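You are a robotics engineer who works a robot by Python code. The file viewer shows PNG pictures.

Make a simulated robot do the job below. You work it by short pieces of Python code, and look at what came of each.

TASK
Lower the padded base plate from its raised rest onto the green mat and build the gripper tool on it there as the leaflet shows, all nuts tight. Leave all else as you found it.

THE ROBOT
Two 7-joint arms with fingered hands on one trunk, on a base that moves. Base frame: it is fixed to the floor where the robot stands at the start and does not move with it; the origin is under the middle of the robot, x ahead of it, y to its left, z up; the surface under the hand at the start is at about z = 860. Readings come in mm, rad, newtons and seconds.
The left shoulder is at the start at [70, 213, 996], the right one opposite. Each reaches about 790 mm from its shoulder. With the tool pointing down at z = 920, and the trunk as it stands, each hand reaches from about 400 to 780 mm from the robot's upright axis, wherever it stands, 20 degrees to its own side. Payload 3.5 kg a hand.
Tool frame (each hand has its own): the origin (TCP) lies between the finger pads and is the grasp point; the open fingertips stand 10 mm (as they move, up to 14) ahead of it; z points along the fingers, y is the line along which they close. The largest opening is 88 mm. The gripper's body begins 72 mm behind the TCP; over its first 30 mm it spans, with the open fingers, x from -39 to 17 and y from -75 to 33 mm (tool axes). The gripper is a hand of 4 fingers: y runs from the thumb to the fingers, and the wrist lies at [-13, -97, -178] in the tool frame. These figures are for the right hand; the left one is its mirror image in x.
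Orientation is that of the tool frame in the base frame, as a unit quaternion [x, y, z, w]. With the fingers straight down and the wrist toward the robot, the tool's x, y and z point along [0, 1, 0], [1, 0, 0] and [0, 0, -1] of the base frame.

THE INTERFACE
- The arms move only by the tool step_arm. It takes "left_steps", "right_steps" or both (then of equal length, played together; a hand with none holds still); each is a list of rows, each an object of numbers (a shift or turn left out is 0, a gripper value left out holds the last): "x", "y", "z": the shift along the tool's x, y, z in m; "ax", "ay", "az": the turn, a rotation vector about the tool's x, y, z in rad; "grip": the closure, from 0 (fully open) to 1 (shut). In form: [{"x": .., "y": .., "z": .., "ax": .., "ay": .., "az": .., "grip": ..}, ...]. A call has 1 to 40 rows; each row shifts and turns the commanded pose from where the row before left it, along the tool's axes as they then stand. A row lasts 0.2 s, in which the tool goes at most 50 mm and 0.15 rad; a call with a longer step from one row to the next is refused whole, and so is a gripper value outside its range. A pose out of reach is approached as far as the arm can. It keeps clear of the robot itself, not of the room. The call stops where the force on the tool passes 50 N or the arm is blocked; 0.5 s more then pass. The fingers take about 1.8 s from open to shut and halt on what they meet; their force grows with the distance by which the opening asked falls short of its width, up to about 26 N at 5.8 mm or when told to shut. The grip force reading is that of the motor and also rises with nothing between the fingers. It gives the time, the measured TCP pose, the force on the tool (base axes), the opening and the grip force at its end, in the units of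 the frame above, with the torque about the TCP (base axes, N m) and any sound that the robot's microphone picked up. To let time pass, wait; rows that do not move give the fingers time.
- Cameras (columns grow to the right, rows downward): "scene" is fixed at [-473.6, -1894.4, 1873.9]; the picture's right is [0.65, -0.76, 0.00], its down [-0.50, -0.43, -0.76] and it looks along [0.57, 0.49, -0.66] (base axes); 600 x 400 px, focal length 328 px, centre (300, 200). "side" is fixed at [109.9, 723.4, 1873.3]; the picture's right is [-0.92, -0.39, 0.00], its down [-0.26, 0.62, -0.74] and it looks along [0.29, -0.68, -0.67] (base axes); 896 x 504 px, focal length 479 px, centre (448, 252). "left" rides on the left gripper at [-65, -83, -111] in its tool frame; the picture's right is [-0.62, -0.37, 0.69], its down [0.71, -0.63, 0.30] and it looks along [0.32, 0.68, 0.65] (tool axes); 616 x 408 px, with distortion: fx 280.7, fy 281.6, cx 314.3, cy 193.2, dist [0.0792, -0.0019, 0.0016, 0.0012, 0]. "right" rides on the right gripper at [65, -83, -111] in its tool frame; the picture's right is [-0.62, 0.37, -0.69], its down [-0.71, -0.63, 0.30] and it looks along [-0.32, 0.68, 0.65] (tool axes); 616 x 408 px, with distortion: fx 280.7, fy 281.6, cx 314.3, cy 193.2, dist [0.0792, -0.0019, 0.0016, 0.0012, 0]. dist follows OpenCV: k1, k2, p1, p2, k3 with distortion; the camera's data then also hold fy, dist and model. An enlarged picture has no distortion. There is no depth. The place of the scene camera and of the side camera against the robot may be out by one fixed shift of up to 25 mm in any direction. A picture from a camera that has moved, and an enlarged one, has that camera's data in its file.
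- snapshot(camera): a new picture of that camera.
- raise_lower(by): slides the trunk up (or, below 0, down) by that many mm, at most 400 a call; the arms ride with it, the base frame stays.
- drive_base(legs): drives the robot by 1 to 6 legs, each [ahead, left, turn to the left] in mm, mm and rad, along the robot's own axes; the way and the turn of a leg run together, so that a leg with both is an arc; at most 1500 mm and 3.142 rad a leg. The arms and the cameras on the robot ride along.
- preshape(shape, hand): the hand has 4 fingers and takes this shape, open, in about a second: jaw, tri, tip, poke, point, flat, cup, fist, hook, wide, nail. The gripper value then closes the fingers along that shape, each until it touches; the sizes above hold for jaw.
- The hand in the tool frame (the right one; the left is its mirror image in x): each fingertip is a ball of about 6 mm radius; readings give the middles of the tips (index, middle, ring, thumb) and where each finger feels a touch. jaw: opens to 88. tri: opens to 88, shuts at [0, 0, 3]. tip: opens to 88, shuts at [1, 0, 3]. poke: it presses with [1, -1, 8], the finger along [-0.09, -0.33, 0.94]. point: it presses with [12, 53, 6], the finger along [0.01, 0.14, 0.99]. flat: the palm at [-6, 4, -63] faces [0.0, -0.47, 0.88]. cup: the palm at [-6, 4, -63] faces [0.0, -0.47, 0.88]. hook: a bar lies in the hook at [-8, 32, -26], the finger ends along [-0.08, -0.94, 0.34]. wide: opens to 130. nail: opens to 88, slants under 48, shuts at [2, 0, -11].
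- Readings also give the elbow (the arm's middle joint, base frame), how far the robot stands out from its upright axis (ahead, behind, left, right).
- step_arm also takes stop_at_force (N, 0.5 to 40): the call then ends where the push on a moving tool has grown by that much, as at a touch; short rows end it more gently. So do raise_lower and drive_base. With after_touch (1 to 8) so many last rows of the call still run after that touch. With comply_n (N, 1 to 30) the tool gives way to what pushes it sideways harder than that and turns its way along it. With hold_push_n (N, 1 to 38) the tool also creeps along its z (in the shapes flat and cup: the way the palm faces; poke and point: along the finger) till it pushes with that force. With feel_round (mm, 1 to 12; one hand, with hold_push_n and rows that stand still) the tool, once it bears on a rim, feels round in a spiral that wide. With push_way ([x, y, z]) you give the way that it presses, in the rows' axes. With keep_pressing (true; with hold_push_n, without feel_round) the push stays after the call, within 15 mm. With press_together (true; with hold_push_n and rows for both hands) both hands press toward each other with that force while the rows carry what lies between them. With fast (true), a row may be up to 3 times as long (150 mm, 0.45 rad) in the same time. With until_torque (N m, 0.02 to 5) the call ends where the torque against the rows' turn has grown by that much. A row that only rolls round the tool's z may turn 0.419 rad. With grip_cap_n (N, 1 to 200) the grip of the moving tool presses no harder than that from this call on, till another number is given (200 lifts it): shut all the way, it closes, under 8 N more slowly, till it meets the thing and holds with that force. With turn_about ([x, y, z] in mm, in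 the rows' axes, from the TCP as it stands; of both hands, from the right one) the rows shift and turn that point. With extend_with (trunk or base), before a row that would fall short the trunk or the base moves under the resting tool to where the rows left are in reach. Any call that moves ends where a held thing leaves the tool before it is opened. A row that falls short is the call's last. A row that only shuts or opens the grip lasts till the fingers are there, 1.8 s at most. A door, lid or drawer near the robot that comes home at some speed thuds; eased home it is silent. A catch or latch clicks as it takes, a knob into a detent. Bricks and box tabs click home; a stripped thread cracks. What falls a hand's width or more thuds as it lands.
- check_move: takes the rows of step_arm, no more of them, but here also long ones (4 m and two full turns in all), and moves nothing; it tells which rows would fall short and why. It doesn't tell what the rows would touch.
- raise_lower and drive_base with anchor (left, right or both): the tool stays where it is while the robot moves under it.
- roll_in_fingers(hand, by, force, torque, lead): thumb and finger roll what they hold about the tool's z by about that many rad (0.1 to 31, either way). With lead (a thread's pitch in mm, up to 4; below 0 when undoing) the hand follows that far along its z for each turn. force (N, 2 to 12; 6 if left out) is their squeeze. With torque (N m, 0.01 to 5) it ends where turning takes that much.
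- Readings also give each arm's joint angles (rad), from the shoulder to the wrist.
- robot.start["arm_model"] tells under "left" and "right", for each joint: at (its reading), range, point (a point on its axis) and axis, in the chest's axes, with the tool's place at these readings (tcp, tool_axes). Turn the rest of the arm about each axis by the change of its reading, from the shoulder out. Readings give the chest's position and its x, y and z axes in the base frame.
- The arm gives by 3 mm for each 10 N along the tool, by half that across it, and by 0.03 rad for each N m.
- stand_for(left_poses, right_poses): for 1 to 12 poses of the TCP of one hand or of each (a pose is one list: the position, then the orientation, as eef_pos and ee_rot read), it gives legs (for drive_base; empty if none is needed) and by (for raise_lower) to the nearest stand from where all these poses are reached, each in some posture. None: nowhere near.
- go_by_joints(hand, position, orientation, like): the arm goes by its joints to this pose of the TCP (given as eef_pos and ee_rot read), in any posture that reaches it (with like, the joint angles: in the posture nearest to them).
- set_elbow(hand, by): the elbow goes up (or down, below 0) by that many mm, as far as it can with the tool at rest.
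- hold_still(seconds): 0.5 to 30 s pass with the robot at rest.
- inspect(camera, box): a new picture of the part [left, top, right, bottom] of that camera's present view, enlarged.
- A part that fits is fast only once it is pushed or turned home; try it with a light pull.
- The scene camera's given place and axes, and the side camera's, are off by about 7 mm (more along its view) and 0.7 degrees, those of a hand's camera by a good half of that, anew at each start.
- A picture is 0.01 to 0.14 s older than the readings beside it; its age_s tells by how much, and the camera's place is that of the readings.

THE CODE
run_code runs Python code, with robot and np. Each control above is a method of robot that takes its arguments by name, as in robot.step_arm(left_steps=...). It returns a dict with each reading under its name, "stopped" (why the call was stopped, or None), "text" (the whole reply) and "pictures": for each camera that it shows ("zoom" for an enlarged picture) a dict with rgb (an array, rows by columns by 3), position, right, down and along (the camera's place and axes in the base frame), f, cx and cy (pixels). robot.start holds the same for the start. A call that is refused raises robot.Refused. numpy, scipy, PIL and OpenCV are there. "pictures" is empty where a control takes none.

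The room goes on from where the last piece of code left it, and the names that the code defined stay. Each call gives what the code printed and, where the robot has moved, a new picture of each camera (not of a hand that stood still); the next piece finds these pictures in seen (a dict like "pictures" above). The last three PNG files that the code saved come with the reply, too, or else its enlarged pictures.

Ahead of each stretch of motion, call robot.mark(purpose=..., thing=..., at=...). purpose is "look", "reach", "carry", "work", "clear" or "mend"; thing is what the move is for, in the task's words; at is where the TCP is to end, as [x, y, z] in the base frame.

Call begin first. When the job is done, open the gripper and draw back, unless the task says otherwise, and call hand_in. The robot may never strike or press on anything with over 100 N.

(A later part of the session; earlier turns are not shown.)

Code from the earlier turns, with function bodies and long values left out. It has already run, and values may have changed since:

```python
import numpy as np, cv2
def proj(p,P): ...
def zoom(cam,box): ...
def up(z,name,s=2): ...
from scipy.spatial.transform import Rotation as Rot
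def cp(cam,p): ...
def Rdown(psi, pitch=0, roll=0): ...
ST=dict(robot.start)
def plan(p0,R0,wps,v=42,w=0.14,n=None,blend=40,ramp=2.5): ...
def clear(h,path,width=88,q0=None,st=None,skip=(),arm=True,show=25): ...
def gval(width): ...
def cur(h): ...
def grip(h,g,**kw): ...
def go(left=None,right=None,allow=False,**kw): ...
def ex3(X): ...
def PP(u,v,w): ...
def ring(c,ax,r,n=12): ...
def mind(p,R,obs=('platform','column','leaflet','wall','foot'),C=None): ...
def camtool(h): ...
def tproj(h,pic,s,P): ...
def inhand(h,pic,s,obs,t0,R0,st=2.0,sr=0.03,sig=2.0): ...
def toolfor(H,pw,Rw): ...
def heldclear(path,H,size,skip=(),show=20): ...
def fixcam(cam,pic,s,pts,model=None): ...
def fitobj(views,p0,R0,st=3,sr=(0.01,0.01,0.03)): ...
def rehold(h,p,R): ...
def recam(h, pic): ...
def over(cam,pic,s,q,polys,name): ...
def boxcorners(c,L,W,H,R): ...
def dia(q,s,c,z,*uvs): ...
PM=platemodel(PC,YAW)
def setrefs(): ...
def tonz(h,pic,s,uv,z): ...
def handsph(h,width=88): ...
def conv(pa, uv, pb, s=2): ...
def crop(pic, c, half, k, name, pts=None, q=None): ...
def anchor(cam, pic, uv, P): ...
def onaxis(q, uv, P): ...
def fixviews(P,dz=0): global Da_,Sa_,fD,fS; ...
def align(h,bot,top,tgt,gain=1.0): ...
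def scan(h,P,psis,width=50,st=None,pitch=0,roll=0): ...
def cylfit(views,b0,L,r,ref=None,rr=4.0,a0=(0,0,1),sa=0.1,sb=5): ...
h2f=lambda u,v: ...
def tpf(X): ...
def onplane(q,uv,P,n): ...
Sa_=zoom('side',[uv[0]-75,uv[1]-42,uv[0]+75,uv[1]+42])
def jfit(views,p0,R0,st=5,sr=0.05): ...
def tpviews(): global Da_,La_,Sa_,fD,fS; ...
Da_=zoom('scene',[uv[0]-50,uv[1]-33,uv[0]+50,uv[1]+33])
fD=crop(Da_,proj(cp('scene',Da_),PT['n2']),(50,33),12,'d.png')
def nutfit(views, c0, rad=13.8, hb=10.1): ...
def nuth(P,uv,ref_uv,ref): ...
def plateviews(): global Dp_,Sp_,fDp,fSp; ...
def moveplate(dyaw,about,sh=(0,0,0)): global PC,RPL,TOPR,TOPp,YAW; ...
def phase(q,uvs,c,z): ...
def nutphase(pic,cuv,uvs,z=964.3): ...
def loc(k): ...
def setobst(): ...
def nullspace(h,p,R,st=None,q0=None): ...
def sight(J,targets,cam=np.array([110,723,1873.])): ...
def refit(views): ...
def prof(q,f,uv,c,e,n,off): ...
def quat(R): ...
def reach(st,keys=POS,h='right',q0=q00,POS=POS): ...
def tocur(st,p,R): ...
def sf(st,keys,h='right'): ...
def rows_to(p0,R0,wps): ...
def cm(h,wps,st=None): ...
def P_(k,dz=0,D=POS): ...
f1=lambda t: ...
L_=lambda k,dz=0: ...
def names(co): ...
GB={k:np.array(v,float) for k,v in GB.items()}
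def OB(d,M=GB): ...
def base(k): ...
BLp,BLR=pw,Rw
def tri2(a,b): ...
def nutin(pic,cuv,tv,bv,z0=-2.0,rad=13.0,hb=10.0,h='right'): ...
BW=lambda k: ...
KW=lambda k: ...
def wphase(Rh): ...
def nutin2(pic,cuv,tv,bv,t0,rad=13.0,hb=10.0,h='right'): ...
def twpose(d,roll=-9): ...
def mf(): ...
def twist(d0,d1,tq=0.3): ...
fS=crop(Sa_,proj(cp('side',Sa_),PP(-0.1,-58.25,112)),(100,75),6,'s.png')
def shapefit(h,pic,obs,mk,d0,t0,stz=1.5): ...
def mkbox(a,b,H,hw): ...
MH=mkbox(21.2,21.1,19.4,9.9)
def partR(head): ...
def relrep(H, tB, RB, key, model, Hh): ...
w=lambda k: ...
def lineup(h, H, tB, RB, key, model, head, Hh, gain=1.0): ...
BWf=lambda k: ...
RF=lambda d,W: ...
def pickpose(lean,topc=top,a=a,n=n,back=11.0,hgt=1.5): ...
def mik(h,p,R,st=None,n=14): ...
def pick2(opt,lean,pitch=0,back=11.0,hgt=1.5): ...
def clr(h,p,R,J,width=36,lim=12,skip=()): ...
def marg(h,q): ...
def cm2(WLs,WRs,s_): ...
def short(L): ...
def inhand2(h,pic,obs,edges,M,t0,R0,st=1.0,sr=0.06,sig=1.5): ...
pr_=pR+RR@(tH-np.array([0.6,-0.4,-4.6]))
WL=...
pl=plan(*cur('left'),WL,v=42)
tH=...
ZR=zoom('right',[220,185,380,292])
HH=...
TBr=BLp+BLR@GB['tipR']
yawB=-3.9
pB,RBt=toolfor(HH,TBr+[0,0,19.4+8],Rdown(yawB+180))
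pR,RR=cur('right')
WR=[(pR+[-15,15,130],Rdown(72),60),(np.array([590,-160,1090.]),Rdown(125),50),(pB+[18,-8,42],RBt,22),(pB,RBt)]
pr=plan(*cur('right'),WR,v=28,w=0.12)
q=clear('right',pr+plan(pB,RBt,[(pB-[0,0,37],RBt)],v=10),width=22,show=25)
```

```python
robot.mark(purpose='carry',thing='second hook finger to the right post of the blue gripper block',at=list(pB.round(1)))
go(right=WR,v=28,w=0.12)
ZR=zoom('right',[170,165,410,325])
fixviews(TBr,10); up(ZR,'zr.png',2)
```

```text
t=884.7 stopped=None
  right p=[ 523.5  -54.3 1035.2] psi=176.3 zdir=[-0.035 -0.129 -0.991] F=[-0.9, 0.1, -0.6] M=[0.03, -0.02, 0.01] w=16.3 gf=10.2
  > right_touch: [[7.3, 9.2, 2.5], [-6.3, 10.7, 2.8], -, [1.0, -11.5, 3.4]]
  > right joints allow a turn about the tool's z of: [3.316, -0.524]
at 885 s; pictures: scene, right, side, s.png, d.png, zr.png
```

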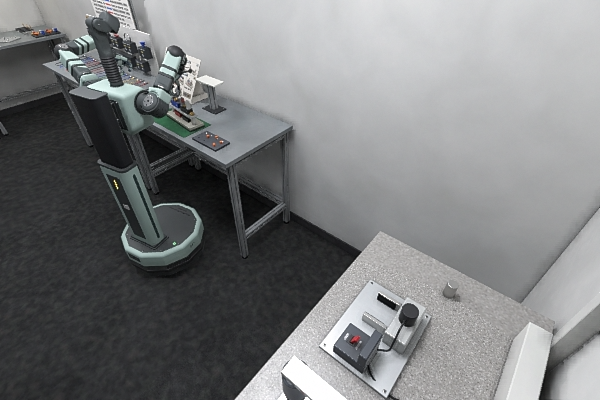

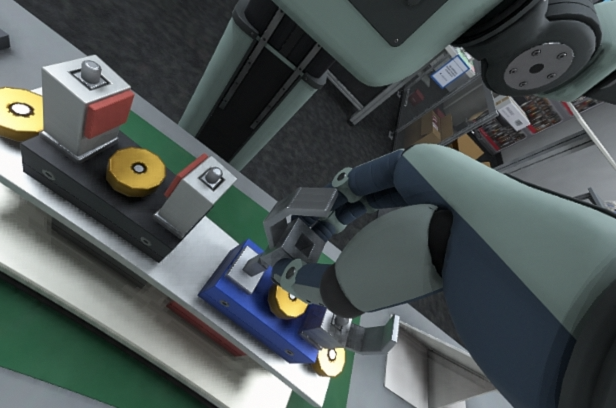

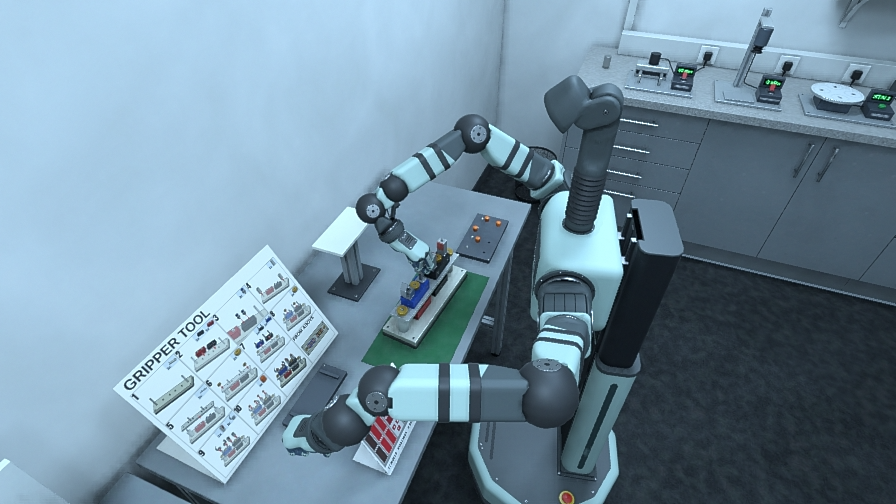

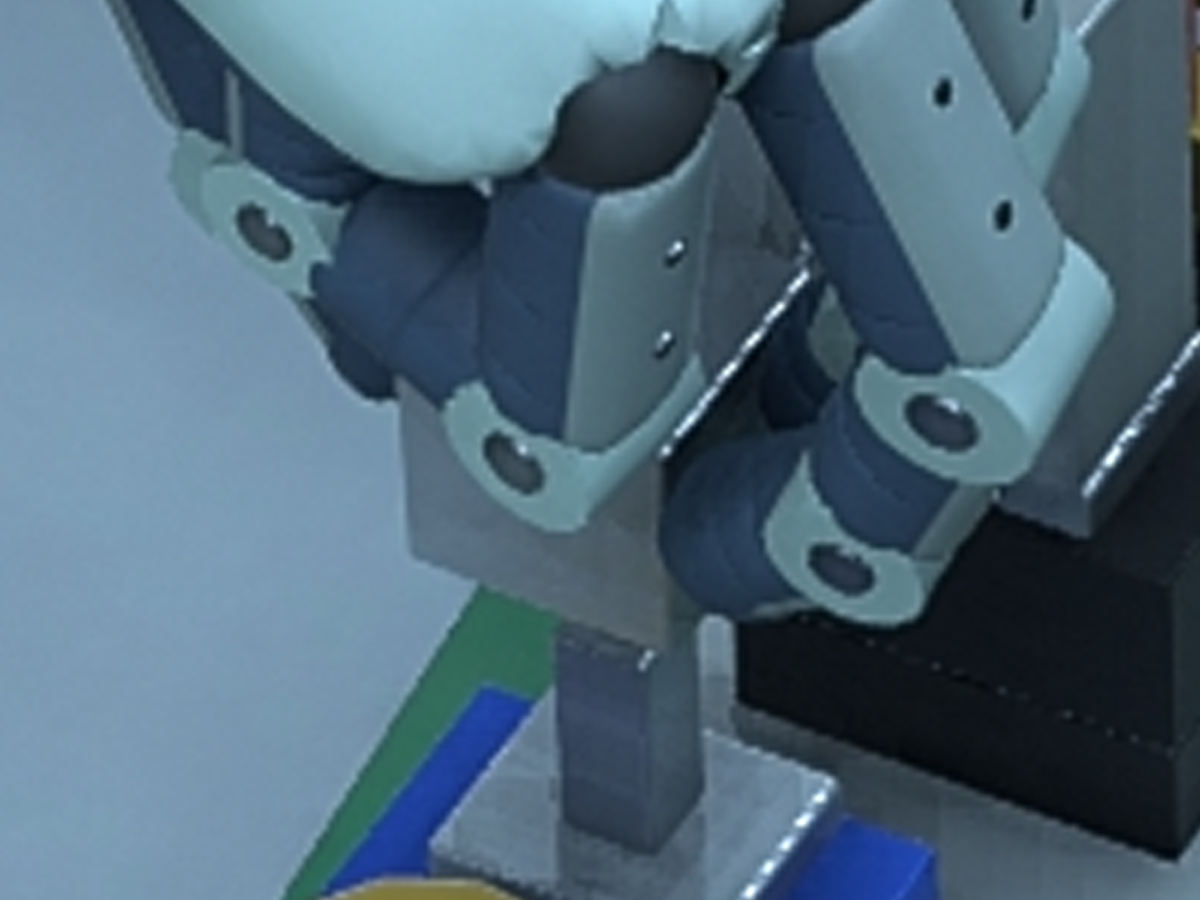

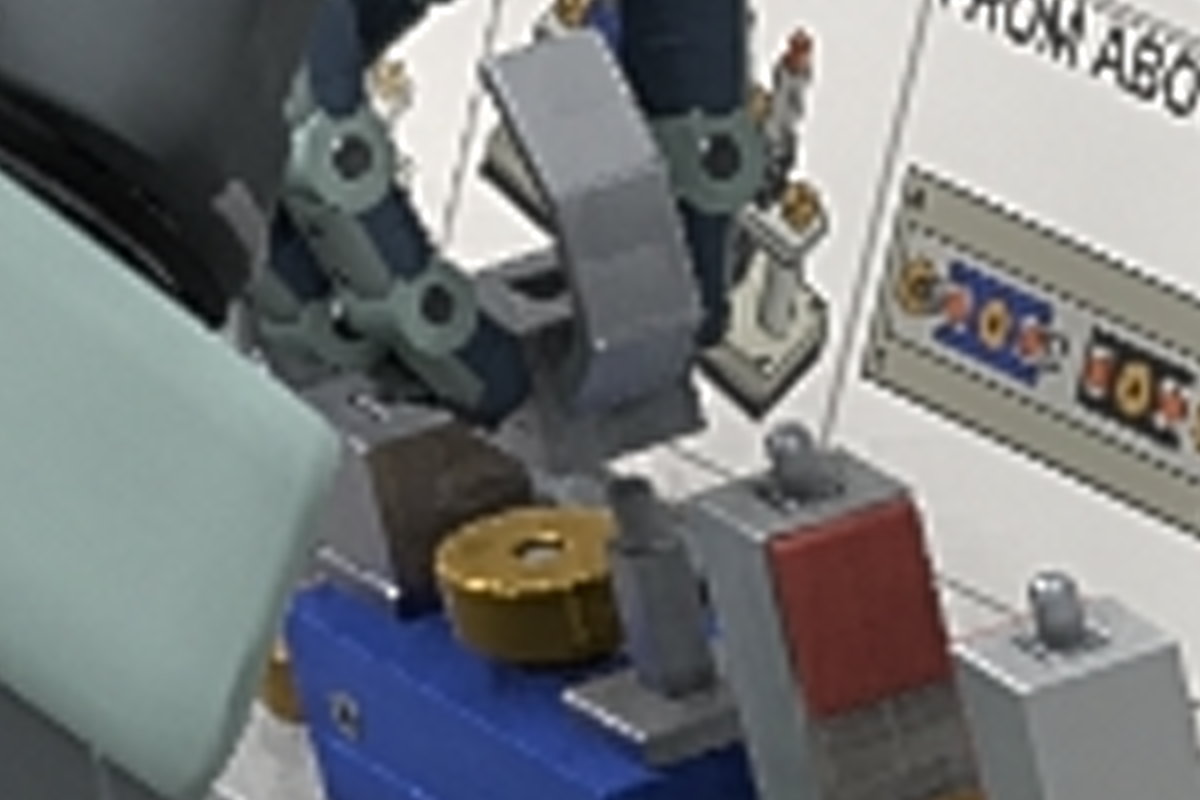

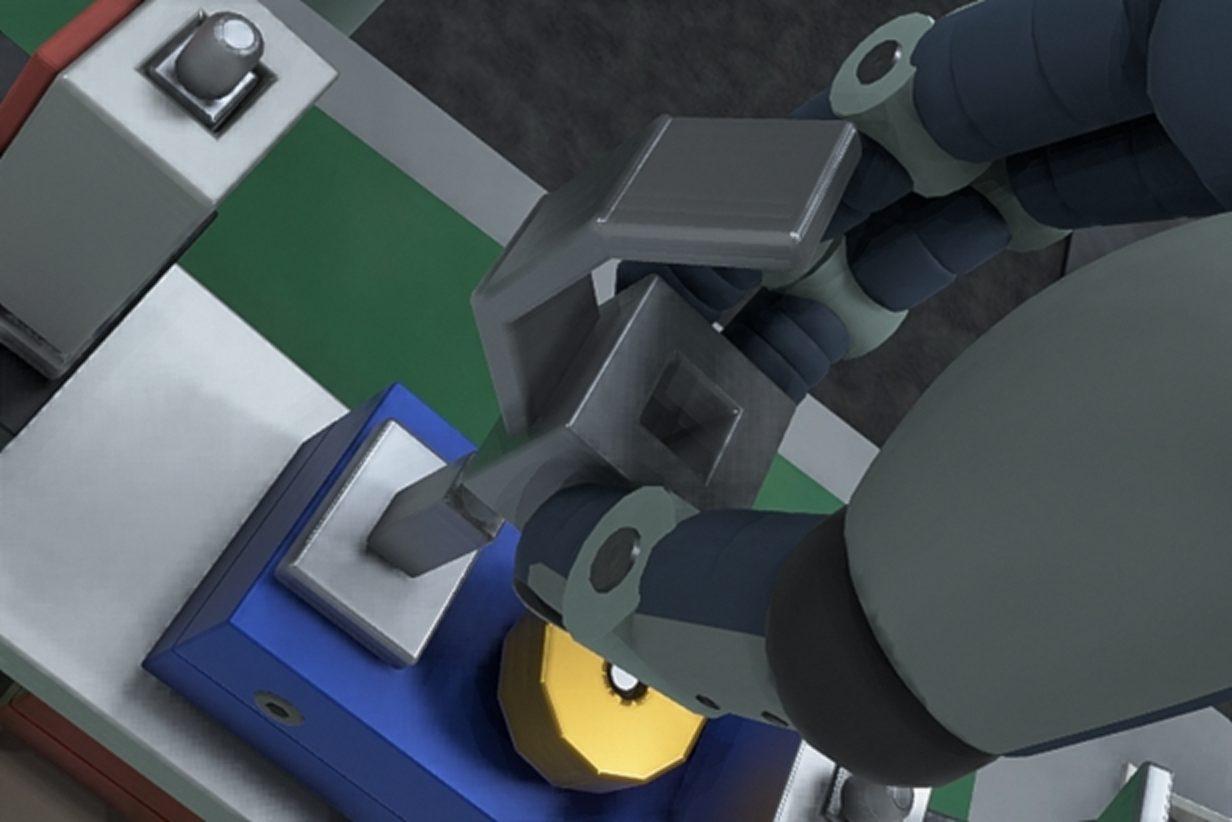

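```python
GB['scrFR']=np.array([18.85,-27.63,-12.42]); GB['KtipL']=BLR.T@(PM['KtipL']-BLp)
p,R=cur('right')
tB,RB=inhand('right',ZR,2,OB({'tFR':(230,620),'tNR':(396,380),'bFR':(141,665),'scrFR':(279,708),'nut':(628,681),'shRFR':(447,501),'shRFL':(494,540),'shRNR':(470,457),'KtipL':(238,34)},GB),R.T@(BLp-p),R.T@BLR,st=3,sr=0.015,sig=1.5)
HH=inhand2('right',ZR,{'tpm':(568,426),'tpp':(654,275),'tmp':(798,405),'bpm':(460,485),'hpp':(676,351),'hmp':(742,411),'hmm':(706,486),'hpm':(637,423),'kneeM':(600,221),'tipM':(794,237)},[],MH,HH[0],HH[1],st=0.8,sr=0.04)
relrep(HH,tB,RB,'tipR',GB,19.4)
Rw0=BLR@RB.T@HH[1]; pw0=BLp+BLR@RB.T@(HH[0]-tB)
pw,Rw=jfit([(cp('side',Sa_),fS,OB({'tmp':(663,458),'bmp':(667,651),'bmm':(408,554),'tmm':(397,378)},MH),RF({'shRNL':(645,662),'tFR':(485,684),'tNR':(936,853)},BWf),0.25,3,0.0005),
 (cp('scene',Da_),fD,OB({'bpm':(706,428),'bpp':(556,476),'tmp':(466,272)},MH),RF({'tipR':(630,487),'nut':(539,548),'KtipL':(789,432)},BWf),0.35,3,0.0005)],pw0,Rw0,st=3,sr=0.012)
print('fixed cams: bottom',(BLR.T@(pw+Rw@[0,0,19.4]-BWf('tipR'))).round(2),(BLR.T@Rw).round(3))
```

```text
inhand t [-34.1  -5.2  52.2] rot [0.1 0.1 0.6] res px [-1.  2.  4.  3. -1. -1. -0.  1. -5. -6.  1.  2. -3. -0.  6.  2. -1. -2.]
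inhand t [ 1.7 -2.1 -4.2] rot [0.9 0.  0.5] res px [-2.  2.  2. -0.  0.  1.  1. -1. -2. -2.  1.  0.  1.  0. -2. -1.  1.  3.
  0. -3.]
bottom [-0.8   2.41  8.3 ] top [-1.11  2.32 27.7 ] part y heading 179.86 axis [-0.016 -0.005  1.   ]
   view 0 [-0.5 -0.1  0.2  0.3  0.2  0.5 -0.2 -1.1  0.   0.5  0.2  0.1  0.2 -0.2] shift [-0.2  2.4  1.3] [ 0.    0.01 -0.  ]
   view 1 [ 0.8  0.   0.9 -0.2 -2.5  1.   0.1 -1.1  0.2  0.   0.5  0.2] shift [-0.7 -0.5 -0.1] [-0.   -0.    0.01]
obj in plate frame [ -0.25  29.67 148.23] rot vs R0 (world axes) deg [ 0.17  1.62 -0.59] sd [0.21 0.26 0.25] [0.52 0.41 0.48]
fixed cams: bottom [-1.38  3.06  6.33] [[-0.013 -1.    -0.013]
 [-1.     0.013  0.006]
 [-0.006  0.013 -1.   ]]
at 885 s; pictures: none, as the robot has not moved
```

```python
pw,Rw=jfit([(cp('side',Sa_),fS,OB({'tmp':(663,458),'bmp':(667,651),'bmm':(408,554)},MH),RF({'shRNL':(645,662),'tFR':(485,684),'tNR':(936,853)},BWf),0.25,3,0.0005),
 (cp('scene',Da_),fD,OB({'bpm':(706,428),'bpp':(556,476)},MH),RF({'tipR':(630,487),'nut':(539,548),'KtipL':(789,432)},BWf),0.35,3,0.0005)],pw0,Rw0,st=3,sr=0.012)
bf=BLR.T@(pw+Rw@[0,0,19.4]-BWf('tipR')); print('fixed cams: bottom',bf.round(2))
bh=RB.T@(HH[0]+HH[1]@[0,0,19.4]-tB-RB@GB['tipR'])
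assert np.linalg.norm(bf-bh)<2.5
tB2=tB-RB@((bf-bh)*0.5)
FB=lineup('right',HH,tB2,RB,'tipR',GB,180,19.4)
print(FB(0)[0]-cur('right')[0])
robot.mark(purpose='carry',thing='second hook finger onto the right post of the blue gripper block',at=list(FB(-28)[0].round(1)))
go(right=[FB(4.5)+(0.5,),FB(3)],v=3)
r=go(right=[FB(-14)],v=2.5,stop_at_force=2.5,allow=True)
ZR=zoom('right',[170,165,410,325])
fixviews(TBr,0); up(ZR,'zr.png',2)
```

```text
view 0 [-0.1 -0.1  0.1  0.2  0.   0.  -0.2  0.3 -0.  -0.   0.1 -0.3] shift [ 0.4  0.8 -0.8] [-0.  0.  0.]
   view 1 [ 0.  -0.2  0.2  0.  -0.2 -0.7 -0.2  0.4  0.2  0.6] shift [-0.2 -0.1 -0.1] [0. 0. 0.]
obj in plate frame [ -1.08  29.92 148.74] rot vs R0 (world axes) deg [ 0.19  0.05 -0.39] sd [0.24 0.29 0.28] [0.56 0.46 0.51]
fixed cams: bottom [-1.68  3.37  6.84]
[ 1.29684631 -3.04423822 -7.51232725]
t=885.7 stopped=None
  right p=[ 524.6  -58.6 1031.3] psi=176.2 zdir=[-0.052 -0.123 -0.991] F=[-0.3, -0.1, -1.6] M=[-0.01, 0.0, 0.01] w=16.3 gf=9.8
  > right_touch: [[6.6, 9.9, 3.6], [-6.0, 10.0, 2.9], -, [1.1, -12.6, 3.6]]
  > right joints allow a turn about the tool's z of: [3.316, -0.524]
t=887.6 stopped=stopped in row 7 (right hand): the force on the tool changed by as much as was asked; the commanded pose now lies on the row's line, as far along as the tool got
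  right p=[ 523.   -57.1 1021.7] psi=176.3 zdir=[-0.049 -0.126 -0.991] F=[0.8, 0.1, -0.8] M=[0.04, -0.05, 0.01] w=12.5 gf=9.9
  > right_touch: [[6.2, 10.2, 3.2], [-7.4, 9.9, 4.7], -, [0.7, -12.7, 2.8]]
  > right joints allow a turn about the tool's z of: [3.316, -0.698]
  > stopped in row 7 (right hand): the force on the tool changed by as much as was asked; the commanded pose now lies on the row's line, as far along as the tool got
  est reset [-1.7  1.7  7.1]
at 888 s; pictures: scene, right, side, s.png, d.png, zr.png
```

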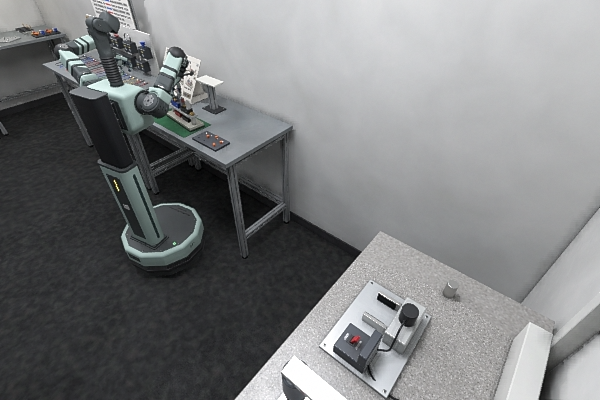

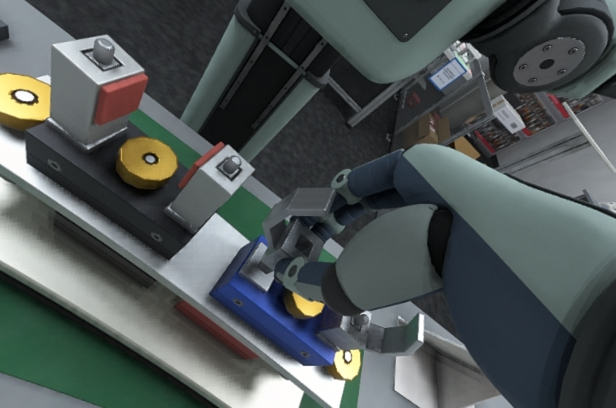

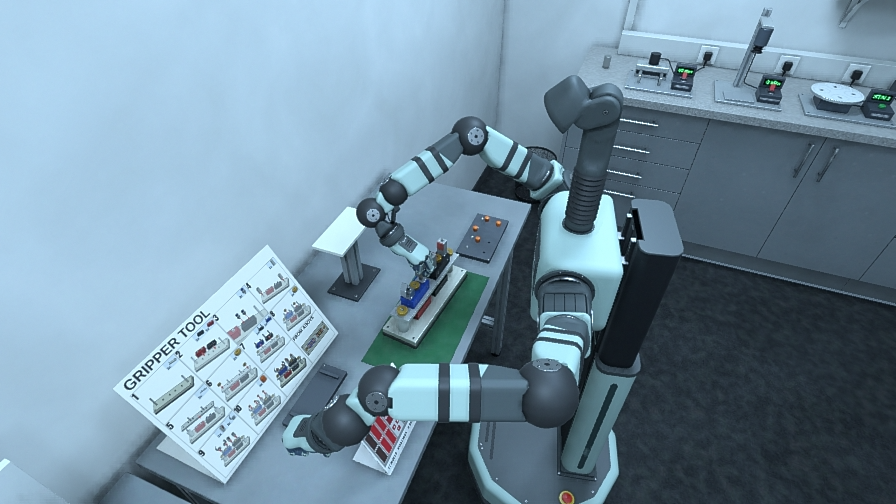

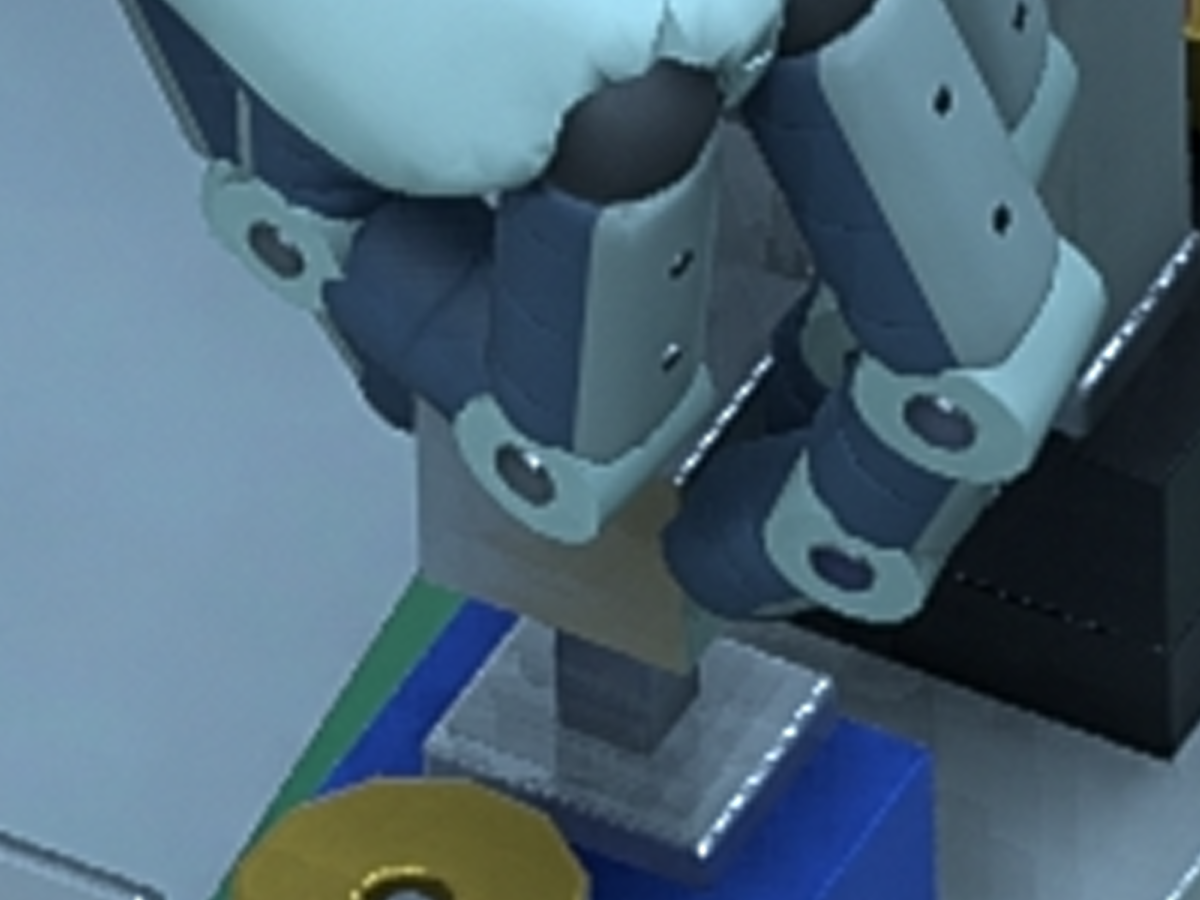

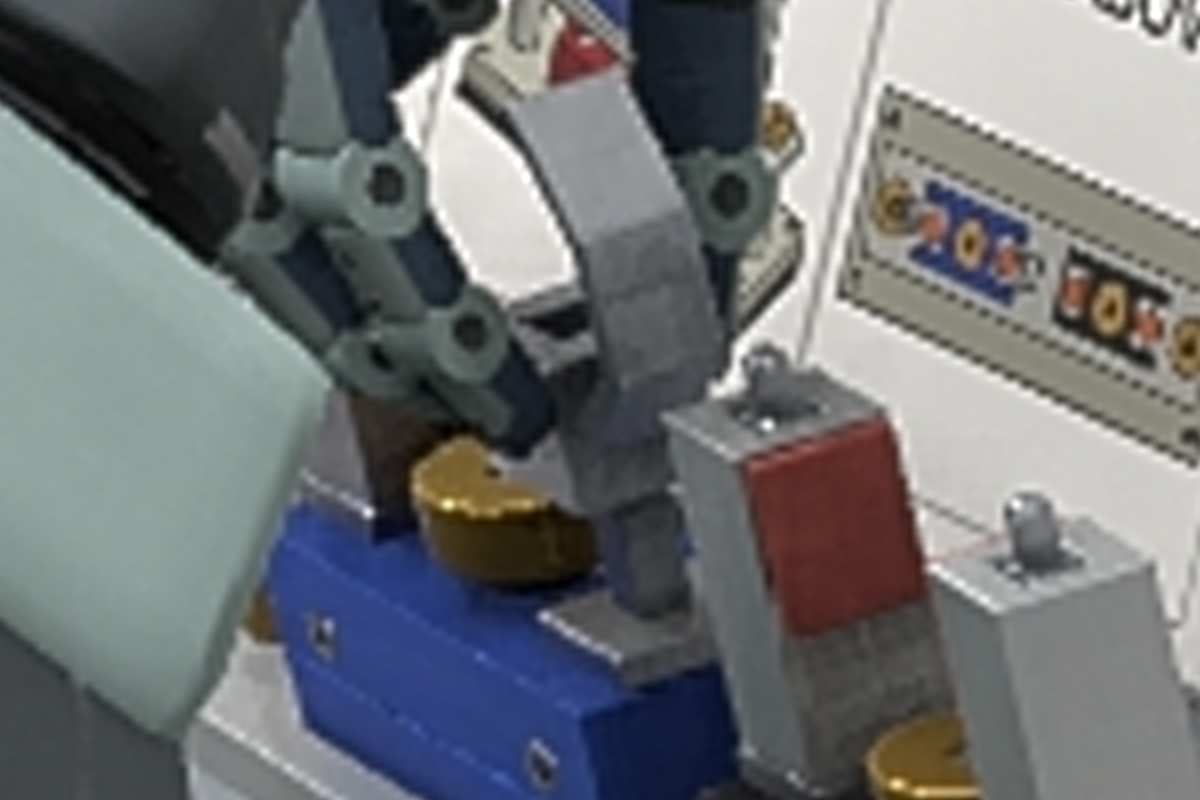

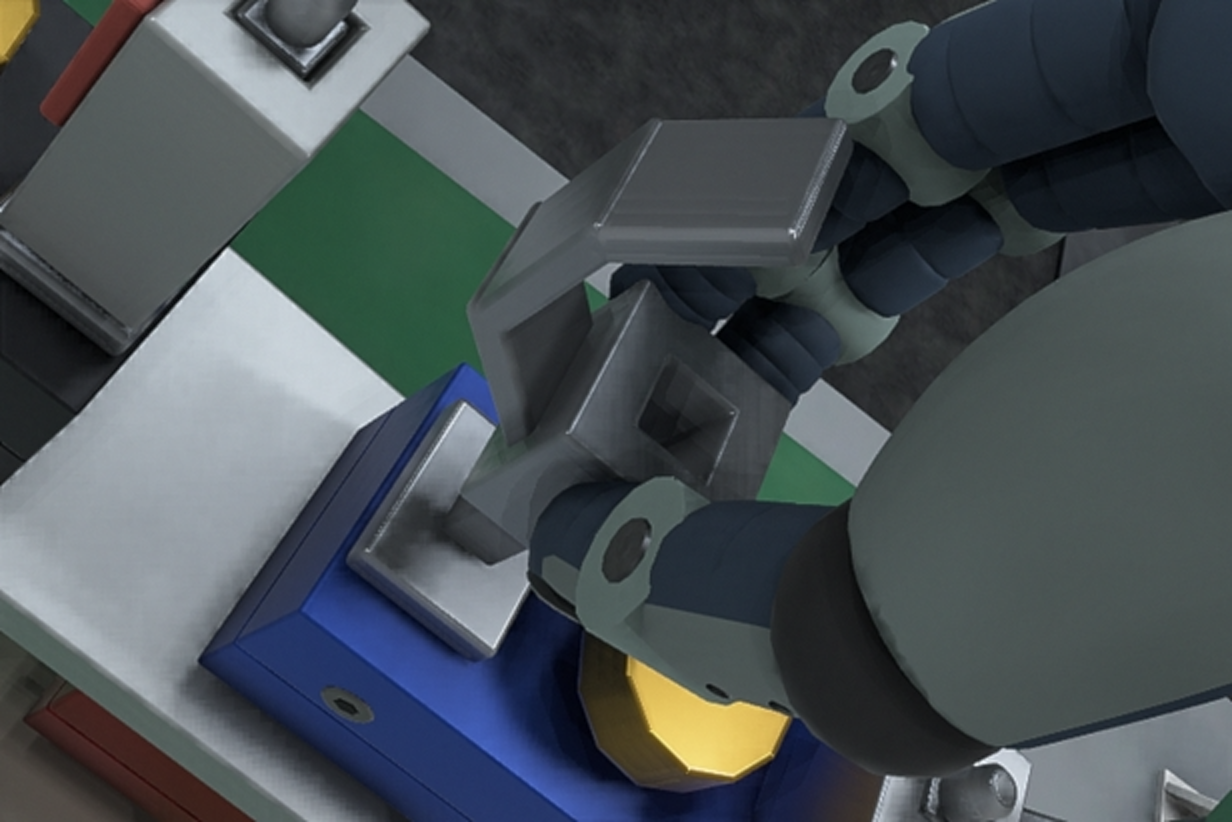

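```python
print(cur('right'))
```

```text
(array([ 523. ,  -57.1, 1021.7]), array([[-0.05918486, -0.99703876, -0.04910062],
       [-0.98995978,  0.06494728, -0.12554473],
       [ 0.12836191,  0.04117729, -0.99087217]]))
at 888 s; pictures: none, as the robot has not moved
```

```python
ZR=zoom('right',[170,165,410,325]); up(ZR,'r.png',2)
fixviews([525.8,-57,1020])
print({k:np.round(v,1) for k,v in MH.items()})
print({k:np.round(v,1) for k,v in GB.items()})
print(HH, tB, RB)
print(ST['right_ft_force'],ST['right_grip_width'])
```

```text
{'c': array([0., 0., 0.]), 'cb': array([ 0. ,  0. , 19.4]), 'tpp': array([10.6, 10.6,  0. ]), 'bpp': array([10.6, 10.6, 19.4]), 'hpp': array([5., 5., 0.]), 'tpm': array([ 10.6, -10.6,   0. ]), 'bpm': array([ 10.6, -10.6,  19.4]), 'hpm': array([ 5., -5.,  0.]), 'tmp': array([-10.6,  10.6,   0. ]), 'bmp': array([-10.6,  10.6,  19.4]), 'hmp': array([-5.,  5.,  0.]), 'tmm': array([-10.6, -10.6,   0. ]), 'bmm': array([-10.6, -10.6,  19.4]), 'hmm': array([-5., -5.,  0.]), 'kneeM': array([ 23.9,  -7. , -20. ]), 'tipM': array([ 14.4,  -7. , -34.5])}
{'hole': array([0., 0., 0.]), 'tNL': array([-18.8,  41.7,   0. ]), 'tFL': array([18.8, 41.7,  0. ]), 'tNR': array([-18.8, -41.7,   0. ]), 'tFR': array([ 18.8, -41.7,   0. ]), 'bNL': array([-18.8,  41.7, -29.4]), 'bFL': array([ 18.8,  41.7, -29.4]), 'bNR': array([-18.8, -41.7, -29.4]), 'bFR': array([ 18.8, -41.7, -29.4]), 'tipL': array([ 0. , 31.1, 32.6]), 'tipR': array([  0. , -31.1,  32.6]), 'scrL': array([-18.9,  27.6, -12.4]), 'nut': array([ 0. ,  0. , 13.5]), 'shLNL': array([-3.3, 34.4, 24.4]), 'shLNR': array([-3.3, 27.8, 24.4]), 'shLFL': array([ 3.3, 34.4, 24.4]), 'shLFR': array([ 3.3, 27.8, 24.4]), 'shRNL': array([ -3.3, -27.8,  24.4]), 'shRNR': array([ -3.3, -34.4,  24.4]), 'shRFL': array([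  3.3, -27.8,  24.4]), 'shRFR': array([  3.3, -34.4,  24.4]), 'scrFR': array([ 18.8, -27.6, -12.4]), 'KtipL': array([ -2.4, -85.2,  55.8])}
(array([ 1.6900043 , -2.07964026, -4.1610324 ]), array([[ 0.99204466, -0.01715552, -0.12471197],
       [ 0.01170541,  0.99894953, -0.04430376],
       [ 0.12534102,  0.0424915 ,  0.99120336]])) [-34.11781631  -5.17943511  52.17779875] [[ 0.01282652 -0.99265684  0.12028252]
 [-0.99954889 -0.00946166  0.02850415]
 [-0.02715677 -0.12059387 -0.9923304 ]]
[0.8, 0.1, -0.8] 12.5
at 888 s; pictures: r.png, s.png, d.png
```

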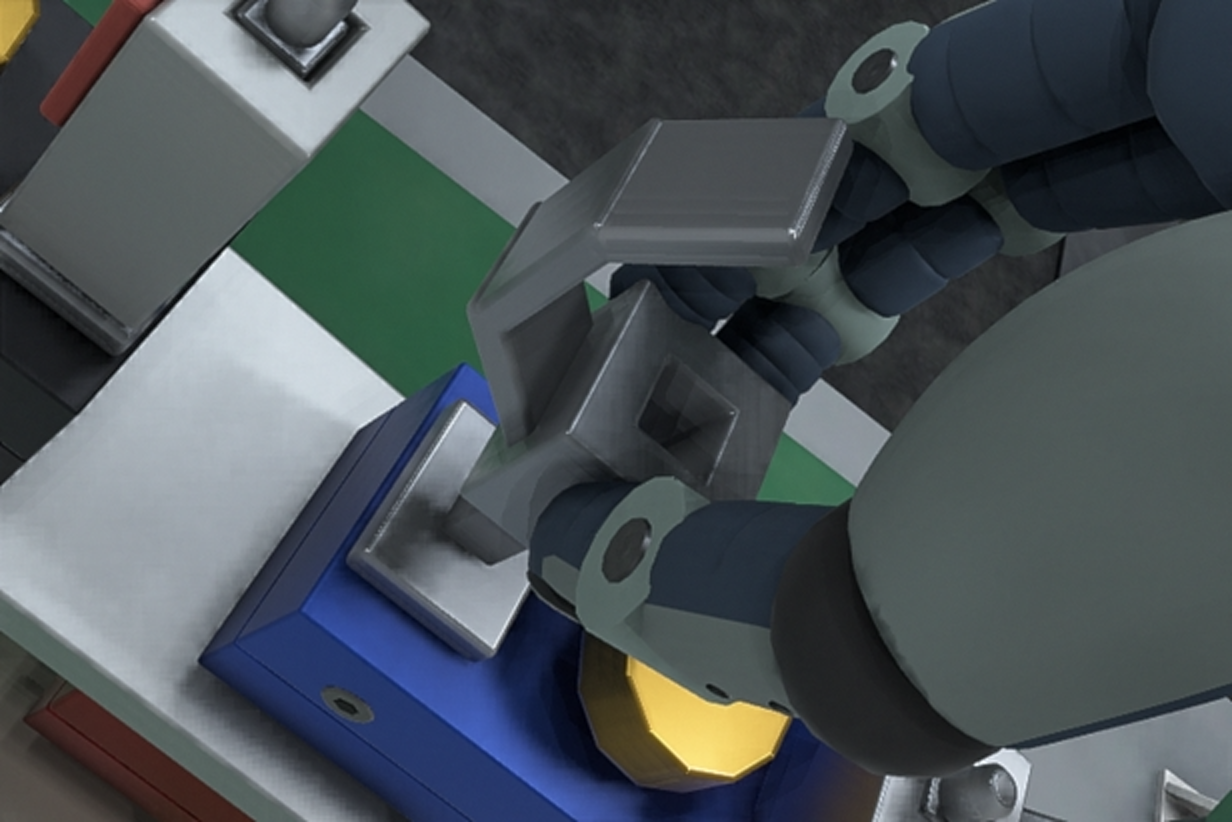

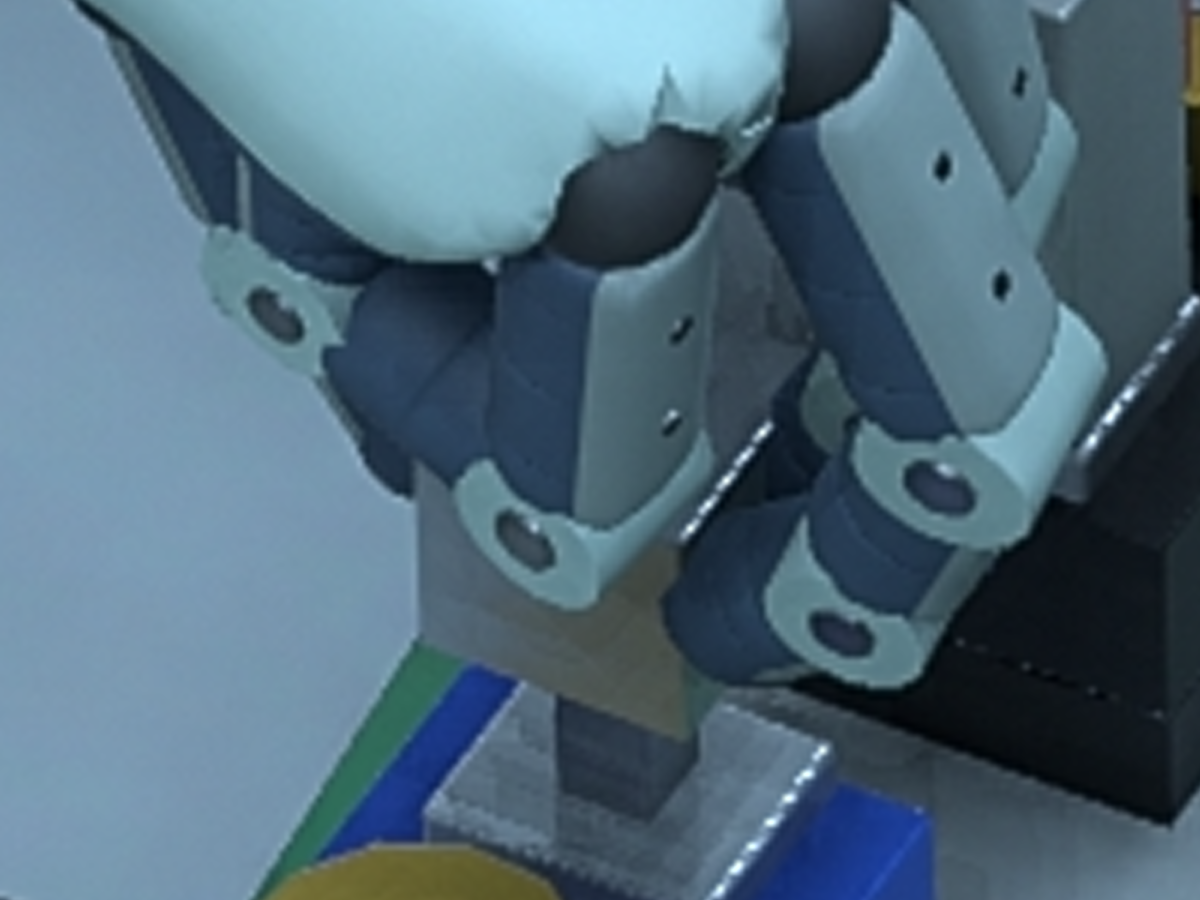

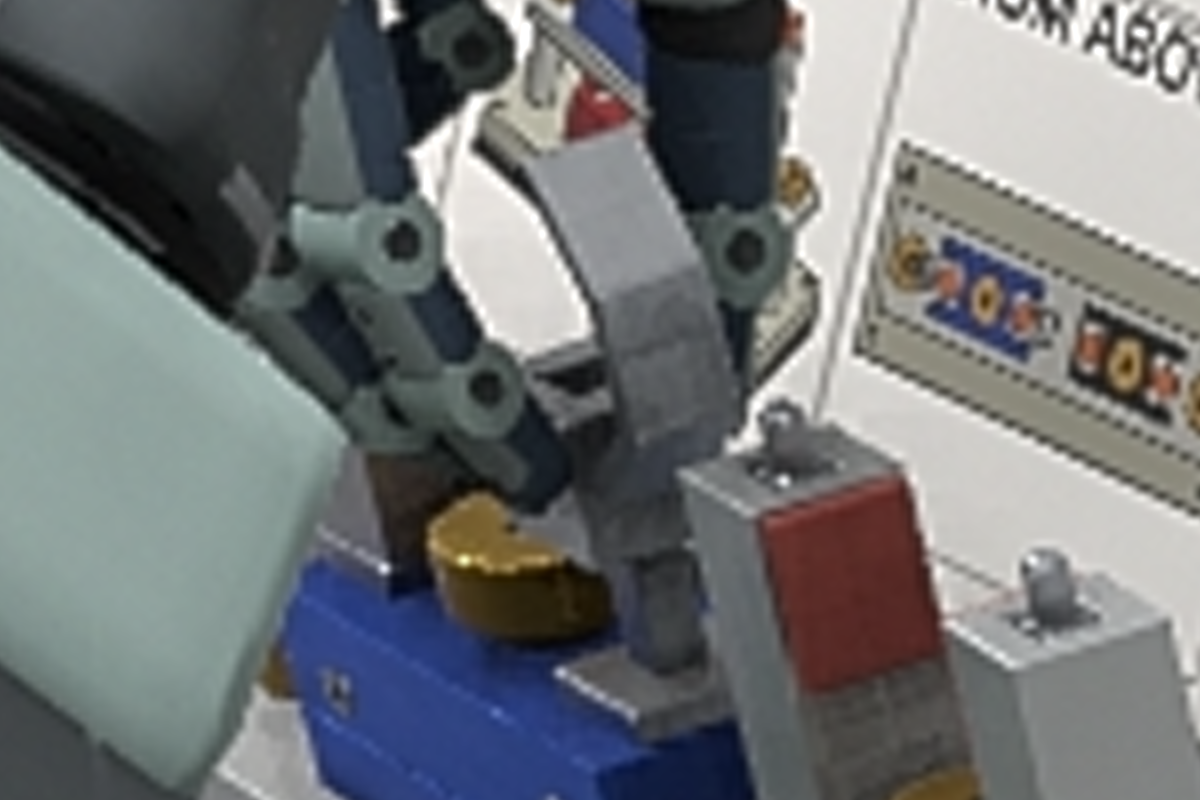

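```python
HH0=HH; tB0,RB0=tB,RB
p,R=cur('right')
bp,bR=BLp,BLR
t0=R.T@(bp-p); R0=R.T@bR
print(t0, tB)
tB,RB=inhand('right',ZR,2,OB(dict(tFR=(302,610),tNR=(465,362),bFR=(197,661),scrFR=(347,704))),t0,R0,st=3,sr=0.012,sig=2)
HH=inhand('right',ZR,2,OB(dict(tpm=(568,433),tpp=(648,281),tmp=(793,403),bpm=(459,492),hpp=(669,358),hmp=(739,412),hmm=(709,486),hpm=(637,428),kneeM=(597,229),tipM=(793,234)),MH),HH0[0],HH0[1],st=3,sr=0.05,sig=2)
relrep(HH,tB,RB,'tipR',GB,19.4)
FB=lineup('right',HH,tB,RB,'tipR',GB,180,19.4)
for d in (-7,-10):
    pp,RR=FB(d); print(d,pp-p,np.degrees(Rot.from_matrix(RR@R.T).as_rotvec()))
# post base corners on the pad
for uv in [(489,563),(443,530)]:
    print(uv, tonz if False else '')
for k in ['shRNL','shRNR','shRFL','shRFR']:
    P=GB[k].copy(); P[2]=4.5
    print(k,tproj('right',ZR,2,(tB+RB@P)[None]).round(0))
```

```text
[-36.27981984  -4.2818752   36.69237623] [-34.11781631  -5.17943511  52.17779875]
inhand t [-35.   -4.2  38. ] rot [0.3 0.2 0.3] res px [-1.  1. -0. -0.  0. -1.  1.  0.]
inhand t [ 1.1 -1.7 -3.1] rot [ 1.8 -0.4 -1.4] res px [-1.  1.  1. -1.  0.  2.  2.  2.  0. -5.  0.  0. -1.  1. -3. -2.  2.  1.
 -0. -0.]
bottom [ 0.08  0.49 -6.69] top [-0.42  0.27 12.7 ] part y heading -179.03 axis [-0.026 -0.011  1.   ]
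-7 [ 0.38188855 -0.36148222 -0.23950487] [-0.15991568  1.7884969  -0.9862643 ]
-10 [ 0.38188855 -0.36148222 -3.23950487] [-0.15991568  1.7884969  -0.9862643 ]
(489, 563) 
(443, 530) 
shRNL [[509. 517.]]
shRNR [[468. 483.]]
shRFL [[483. 562.]]
shRFR [[441. 527.]]
at 888 s; pictures: none, as the robot has not moved
```

```python
qS=cp('side',Sa_); qD=cp('scene',Da_)
def inv(f):
    a=np.array(f(0,0),float); b=np.array(f(100,0),float)-a; c=np.array(f(0,100),float)-a
    A=np.c_[b/100,c/100]; return lambda uv: np.linalg.solve(A,np.array(uv)-a)
iS,iD=inv(fS),inv(fD)
p,R=cur('right')
Hw=lambda k: p+R@(HH[0]+HH[1]@(MH[k] if isinstance(k,str) else k)); Bw=lambda k: p+R@(tB+RB@(GB[k] if isinstance(k,str) else k))
for k in ['tmp','bmp','bmm','tmm','bpp']: print(k,iS(proj(qS,Hw(k))).round(0))
for k in ['tNR','tFR']: print(k,iS(proj(qS,Bw(k))).round(0))
for k in ['shRNL','shRNR','shRFL','shRFR']:
    P=GB[k].copy(); P[2]=4.5; print(k,iS(proj(qS,Bw(P))).round(0),iS(proj(qS,Bw(k))).round(0),' scene',iD(proj(qD,Bw(P))).round(0),iD(proj(qD,Bw(k))).round(0))
for k in ['bpp','bpm','bmp','tpp','tmp','kneeM','tipM']: print('scene',k,iD(proj(qD,Hw(k))).round(0))
for k in ['tNR','tFR','KtipL']: print('scene',k,iD(proj(qD,Bw(k))).round(0))
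print(qS['right'],qS['down'])
Z2=zoom('right',[240,245,300,295]); up(Z2,'r2.png',2)
```

```text
tmp [677. 541.]
bmp [680. 733.]
bmm [419. 635.]
tmm [413. 443.]
bpp [819. 544.]
tNR [936. 826.]
tFR [484. 658.]
shRNL [653. 837.] [642. 644.]  scene [639. 678.] [602. 531.]
shRNR [698. 778.] [688. 585.]  scene [666. 693.] [628. 546.]
shRFL [573. 807.] [562. 614.]  scene [685. 662.] [648. 516.]
shRFR [618. 748.] [607. 556.]  scene [711. 677.] [674. 531.]
scene bpp [605. 571.]
scene bpm [750. 516.]
scene bmp [517. 521.]
scene tpp [565. 427.]
scene tmp [477. 378.]
scene kneeM [702. 263.]
scene tipM [632. 132.]
scene tNR [595. 780.]
scene tFR [856. 690.]
scene KtipL [782. 426.]
[-0.91923384 -0.39370834 -0.00169927] [-0.26467671  0.62115332 -0.73764137]
at 888 s; pictures: r2.png
```

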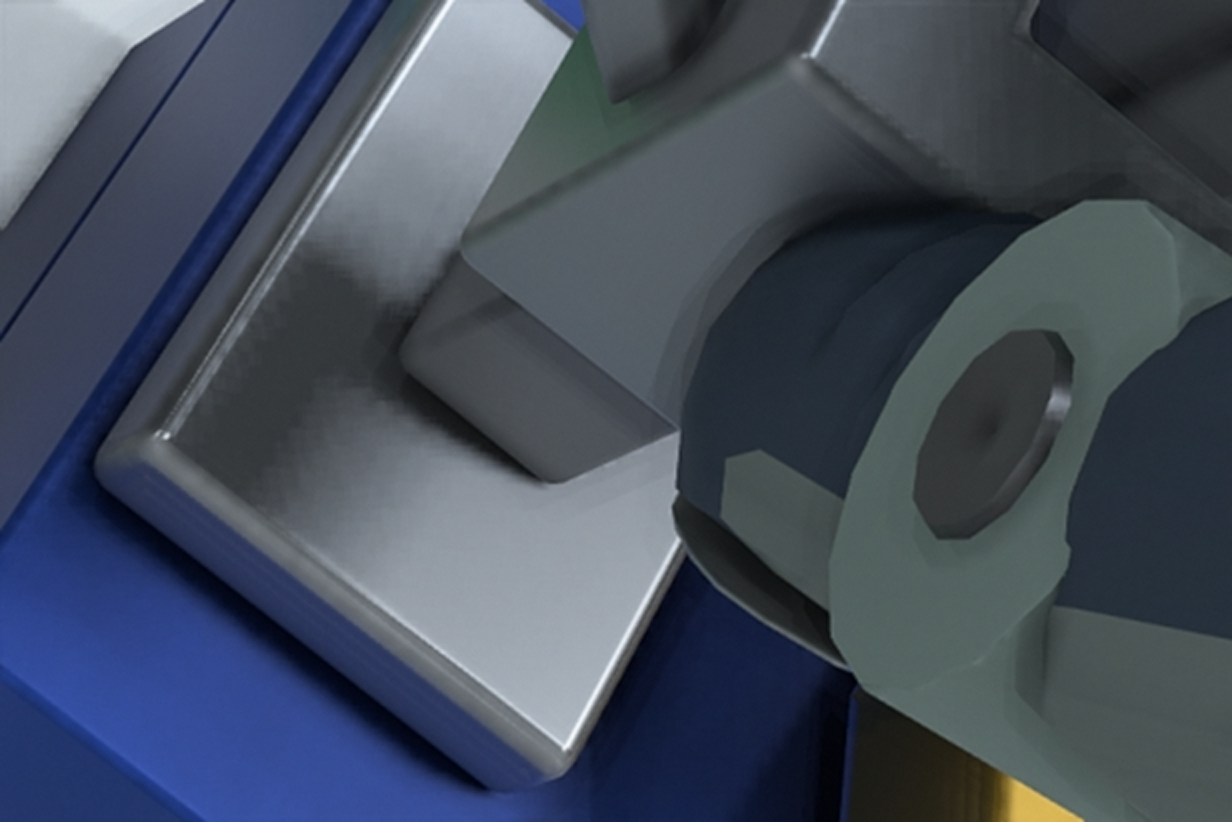

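```python
o,_=camtool('right'); c=HH[0]+HH[1]@[0,0,10]; d=(c-o)/(c-o)[2]
HH=(HH[0]+1.3*d,HH[1])
relrep(HH,tB,RB,'tipR',GB,19.4)
FB=lineup('right',HH,tB,RB,'tipR',GB,180,19.4)
p,R=cur('right'); print(FB(-7.5)[0]-p)
robot.mark(purpose='carry',thing='hook finger onto the right post of the blue block',at=[float(x) for x in FB(-28)[0]])
r=go(right=[FB(-7.5),FB(-30.5)],v=2.5,stop_at_force=3,allow=True)
p1,R1=cur('right'); print('descended',p[2]-p1[2])
ZR=zoom('right',[170,165,410,325]); up(ZR,'r.png',2)
fixviews([525.8,-57,1010])
```

```text
bottom [-0.87  1.05 -8.03] top [-1.37  0.83 11.36] part y heading -179.03 axis [-0.026 -0.011  1.   ]
[ 1.31567947 -0.9851359   0.5782717 ]
t=890.5 stopped=stopped in row 12 (right hand): the force on the tool changed by as much as was asked; the commanded pose now lies on the row's line, as far along as the tool got
  right p=[ 525.6  -58.1 1001.3] psi=175.8 zdir=[-0.082 -0.131 -0.988] F=[0.4, -0.1, 1.0] M=[-0.02, -0.03, -0.01] w=12.9 gf=9.8
  > right_touch: [[7.3, 10.2, 2.2], [-6.9, 9.8, 5.5], -, [0.7, -12.1, 1.9]]
  > right joints allow a turn about the tool's z of: [3.316, -0.698]
  > stopped in row 12 (right hand): the force on the tool changed by as much as was asked; the commanded pose now lies on the row's line, as far along as the tool got
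  est reset [ 1.3 -0.   2. ]
descended 20.40000000000009
at 891 s; pictures: scene, right, side, r.png, s.png, d.png
```

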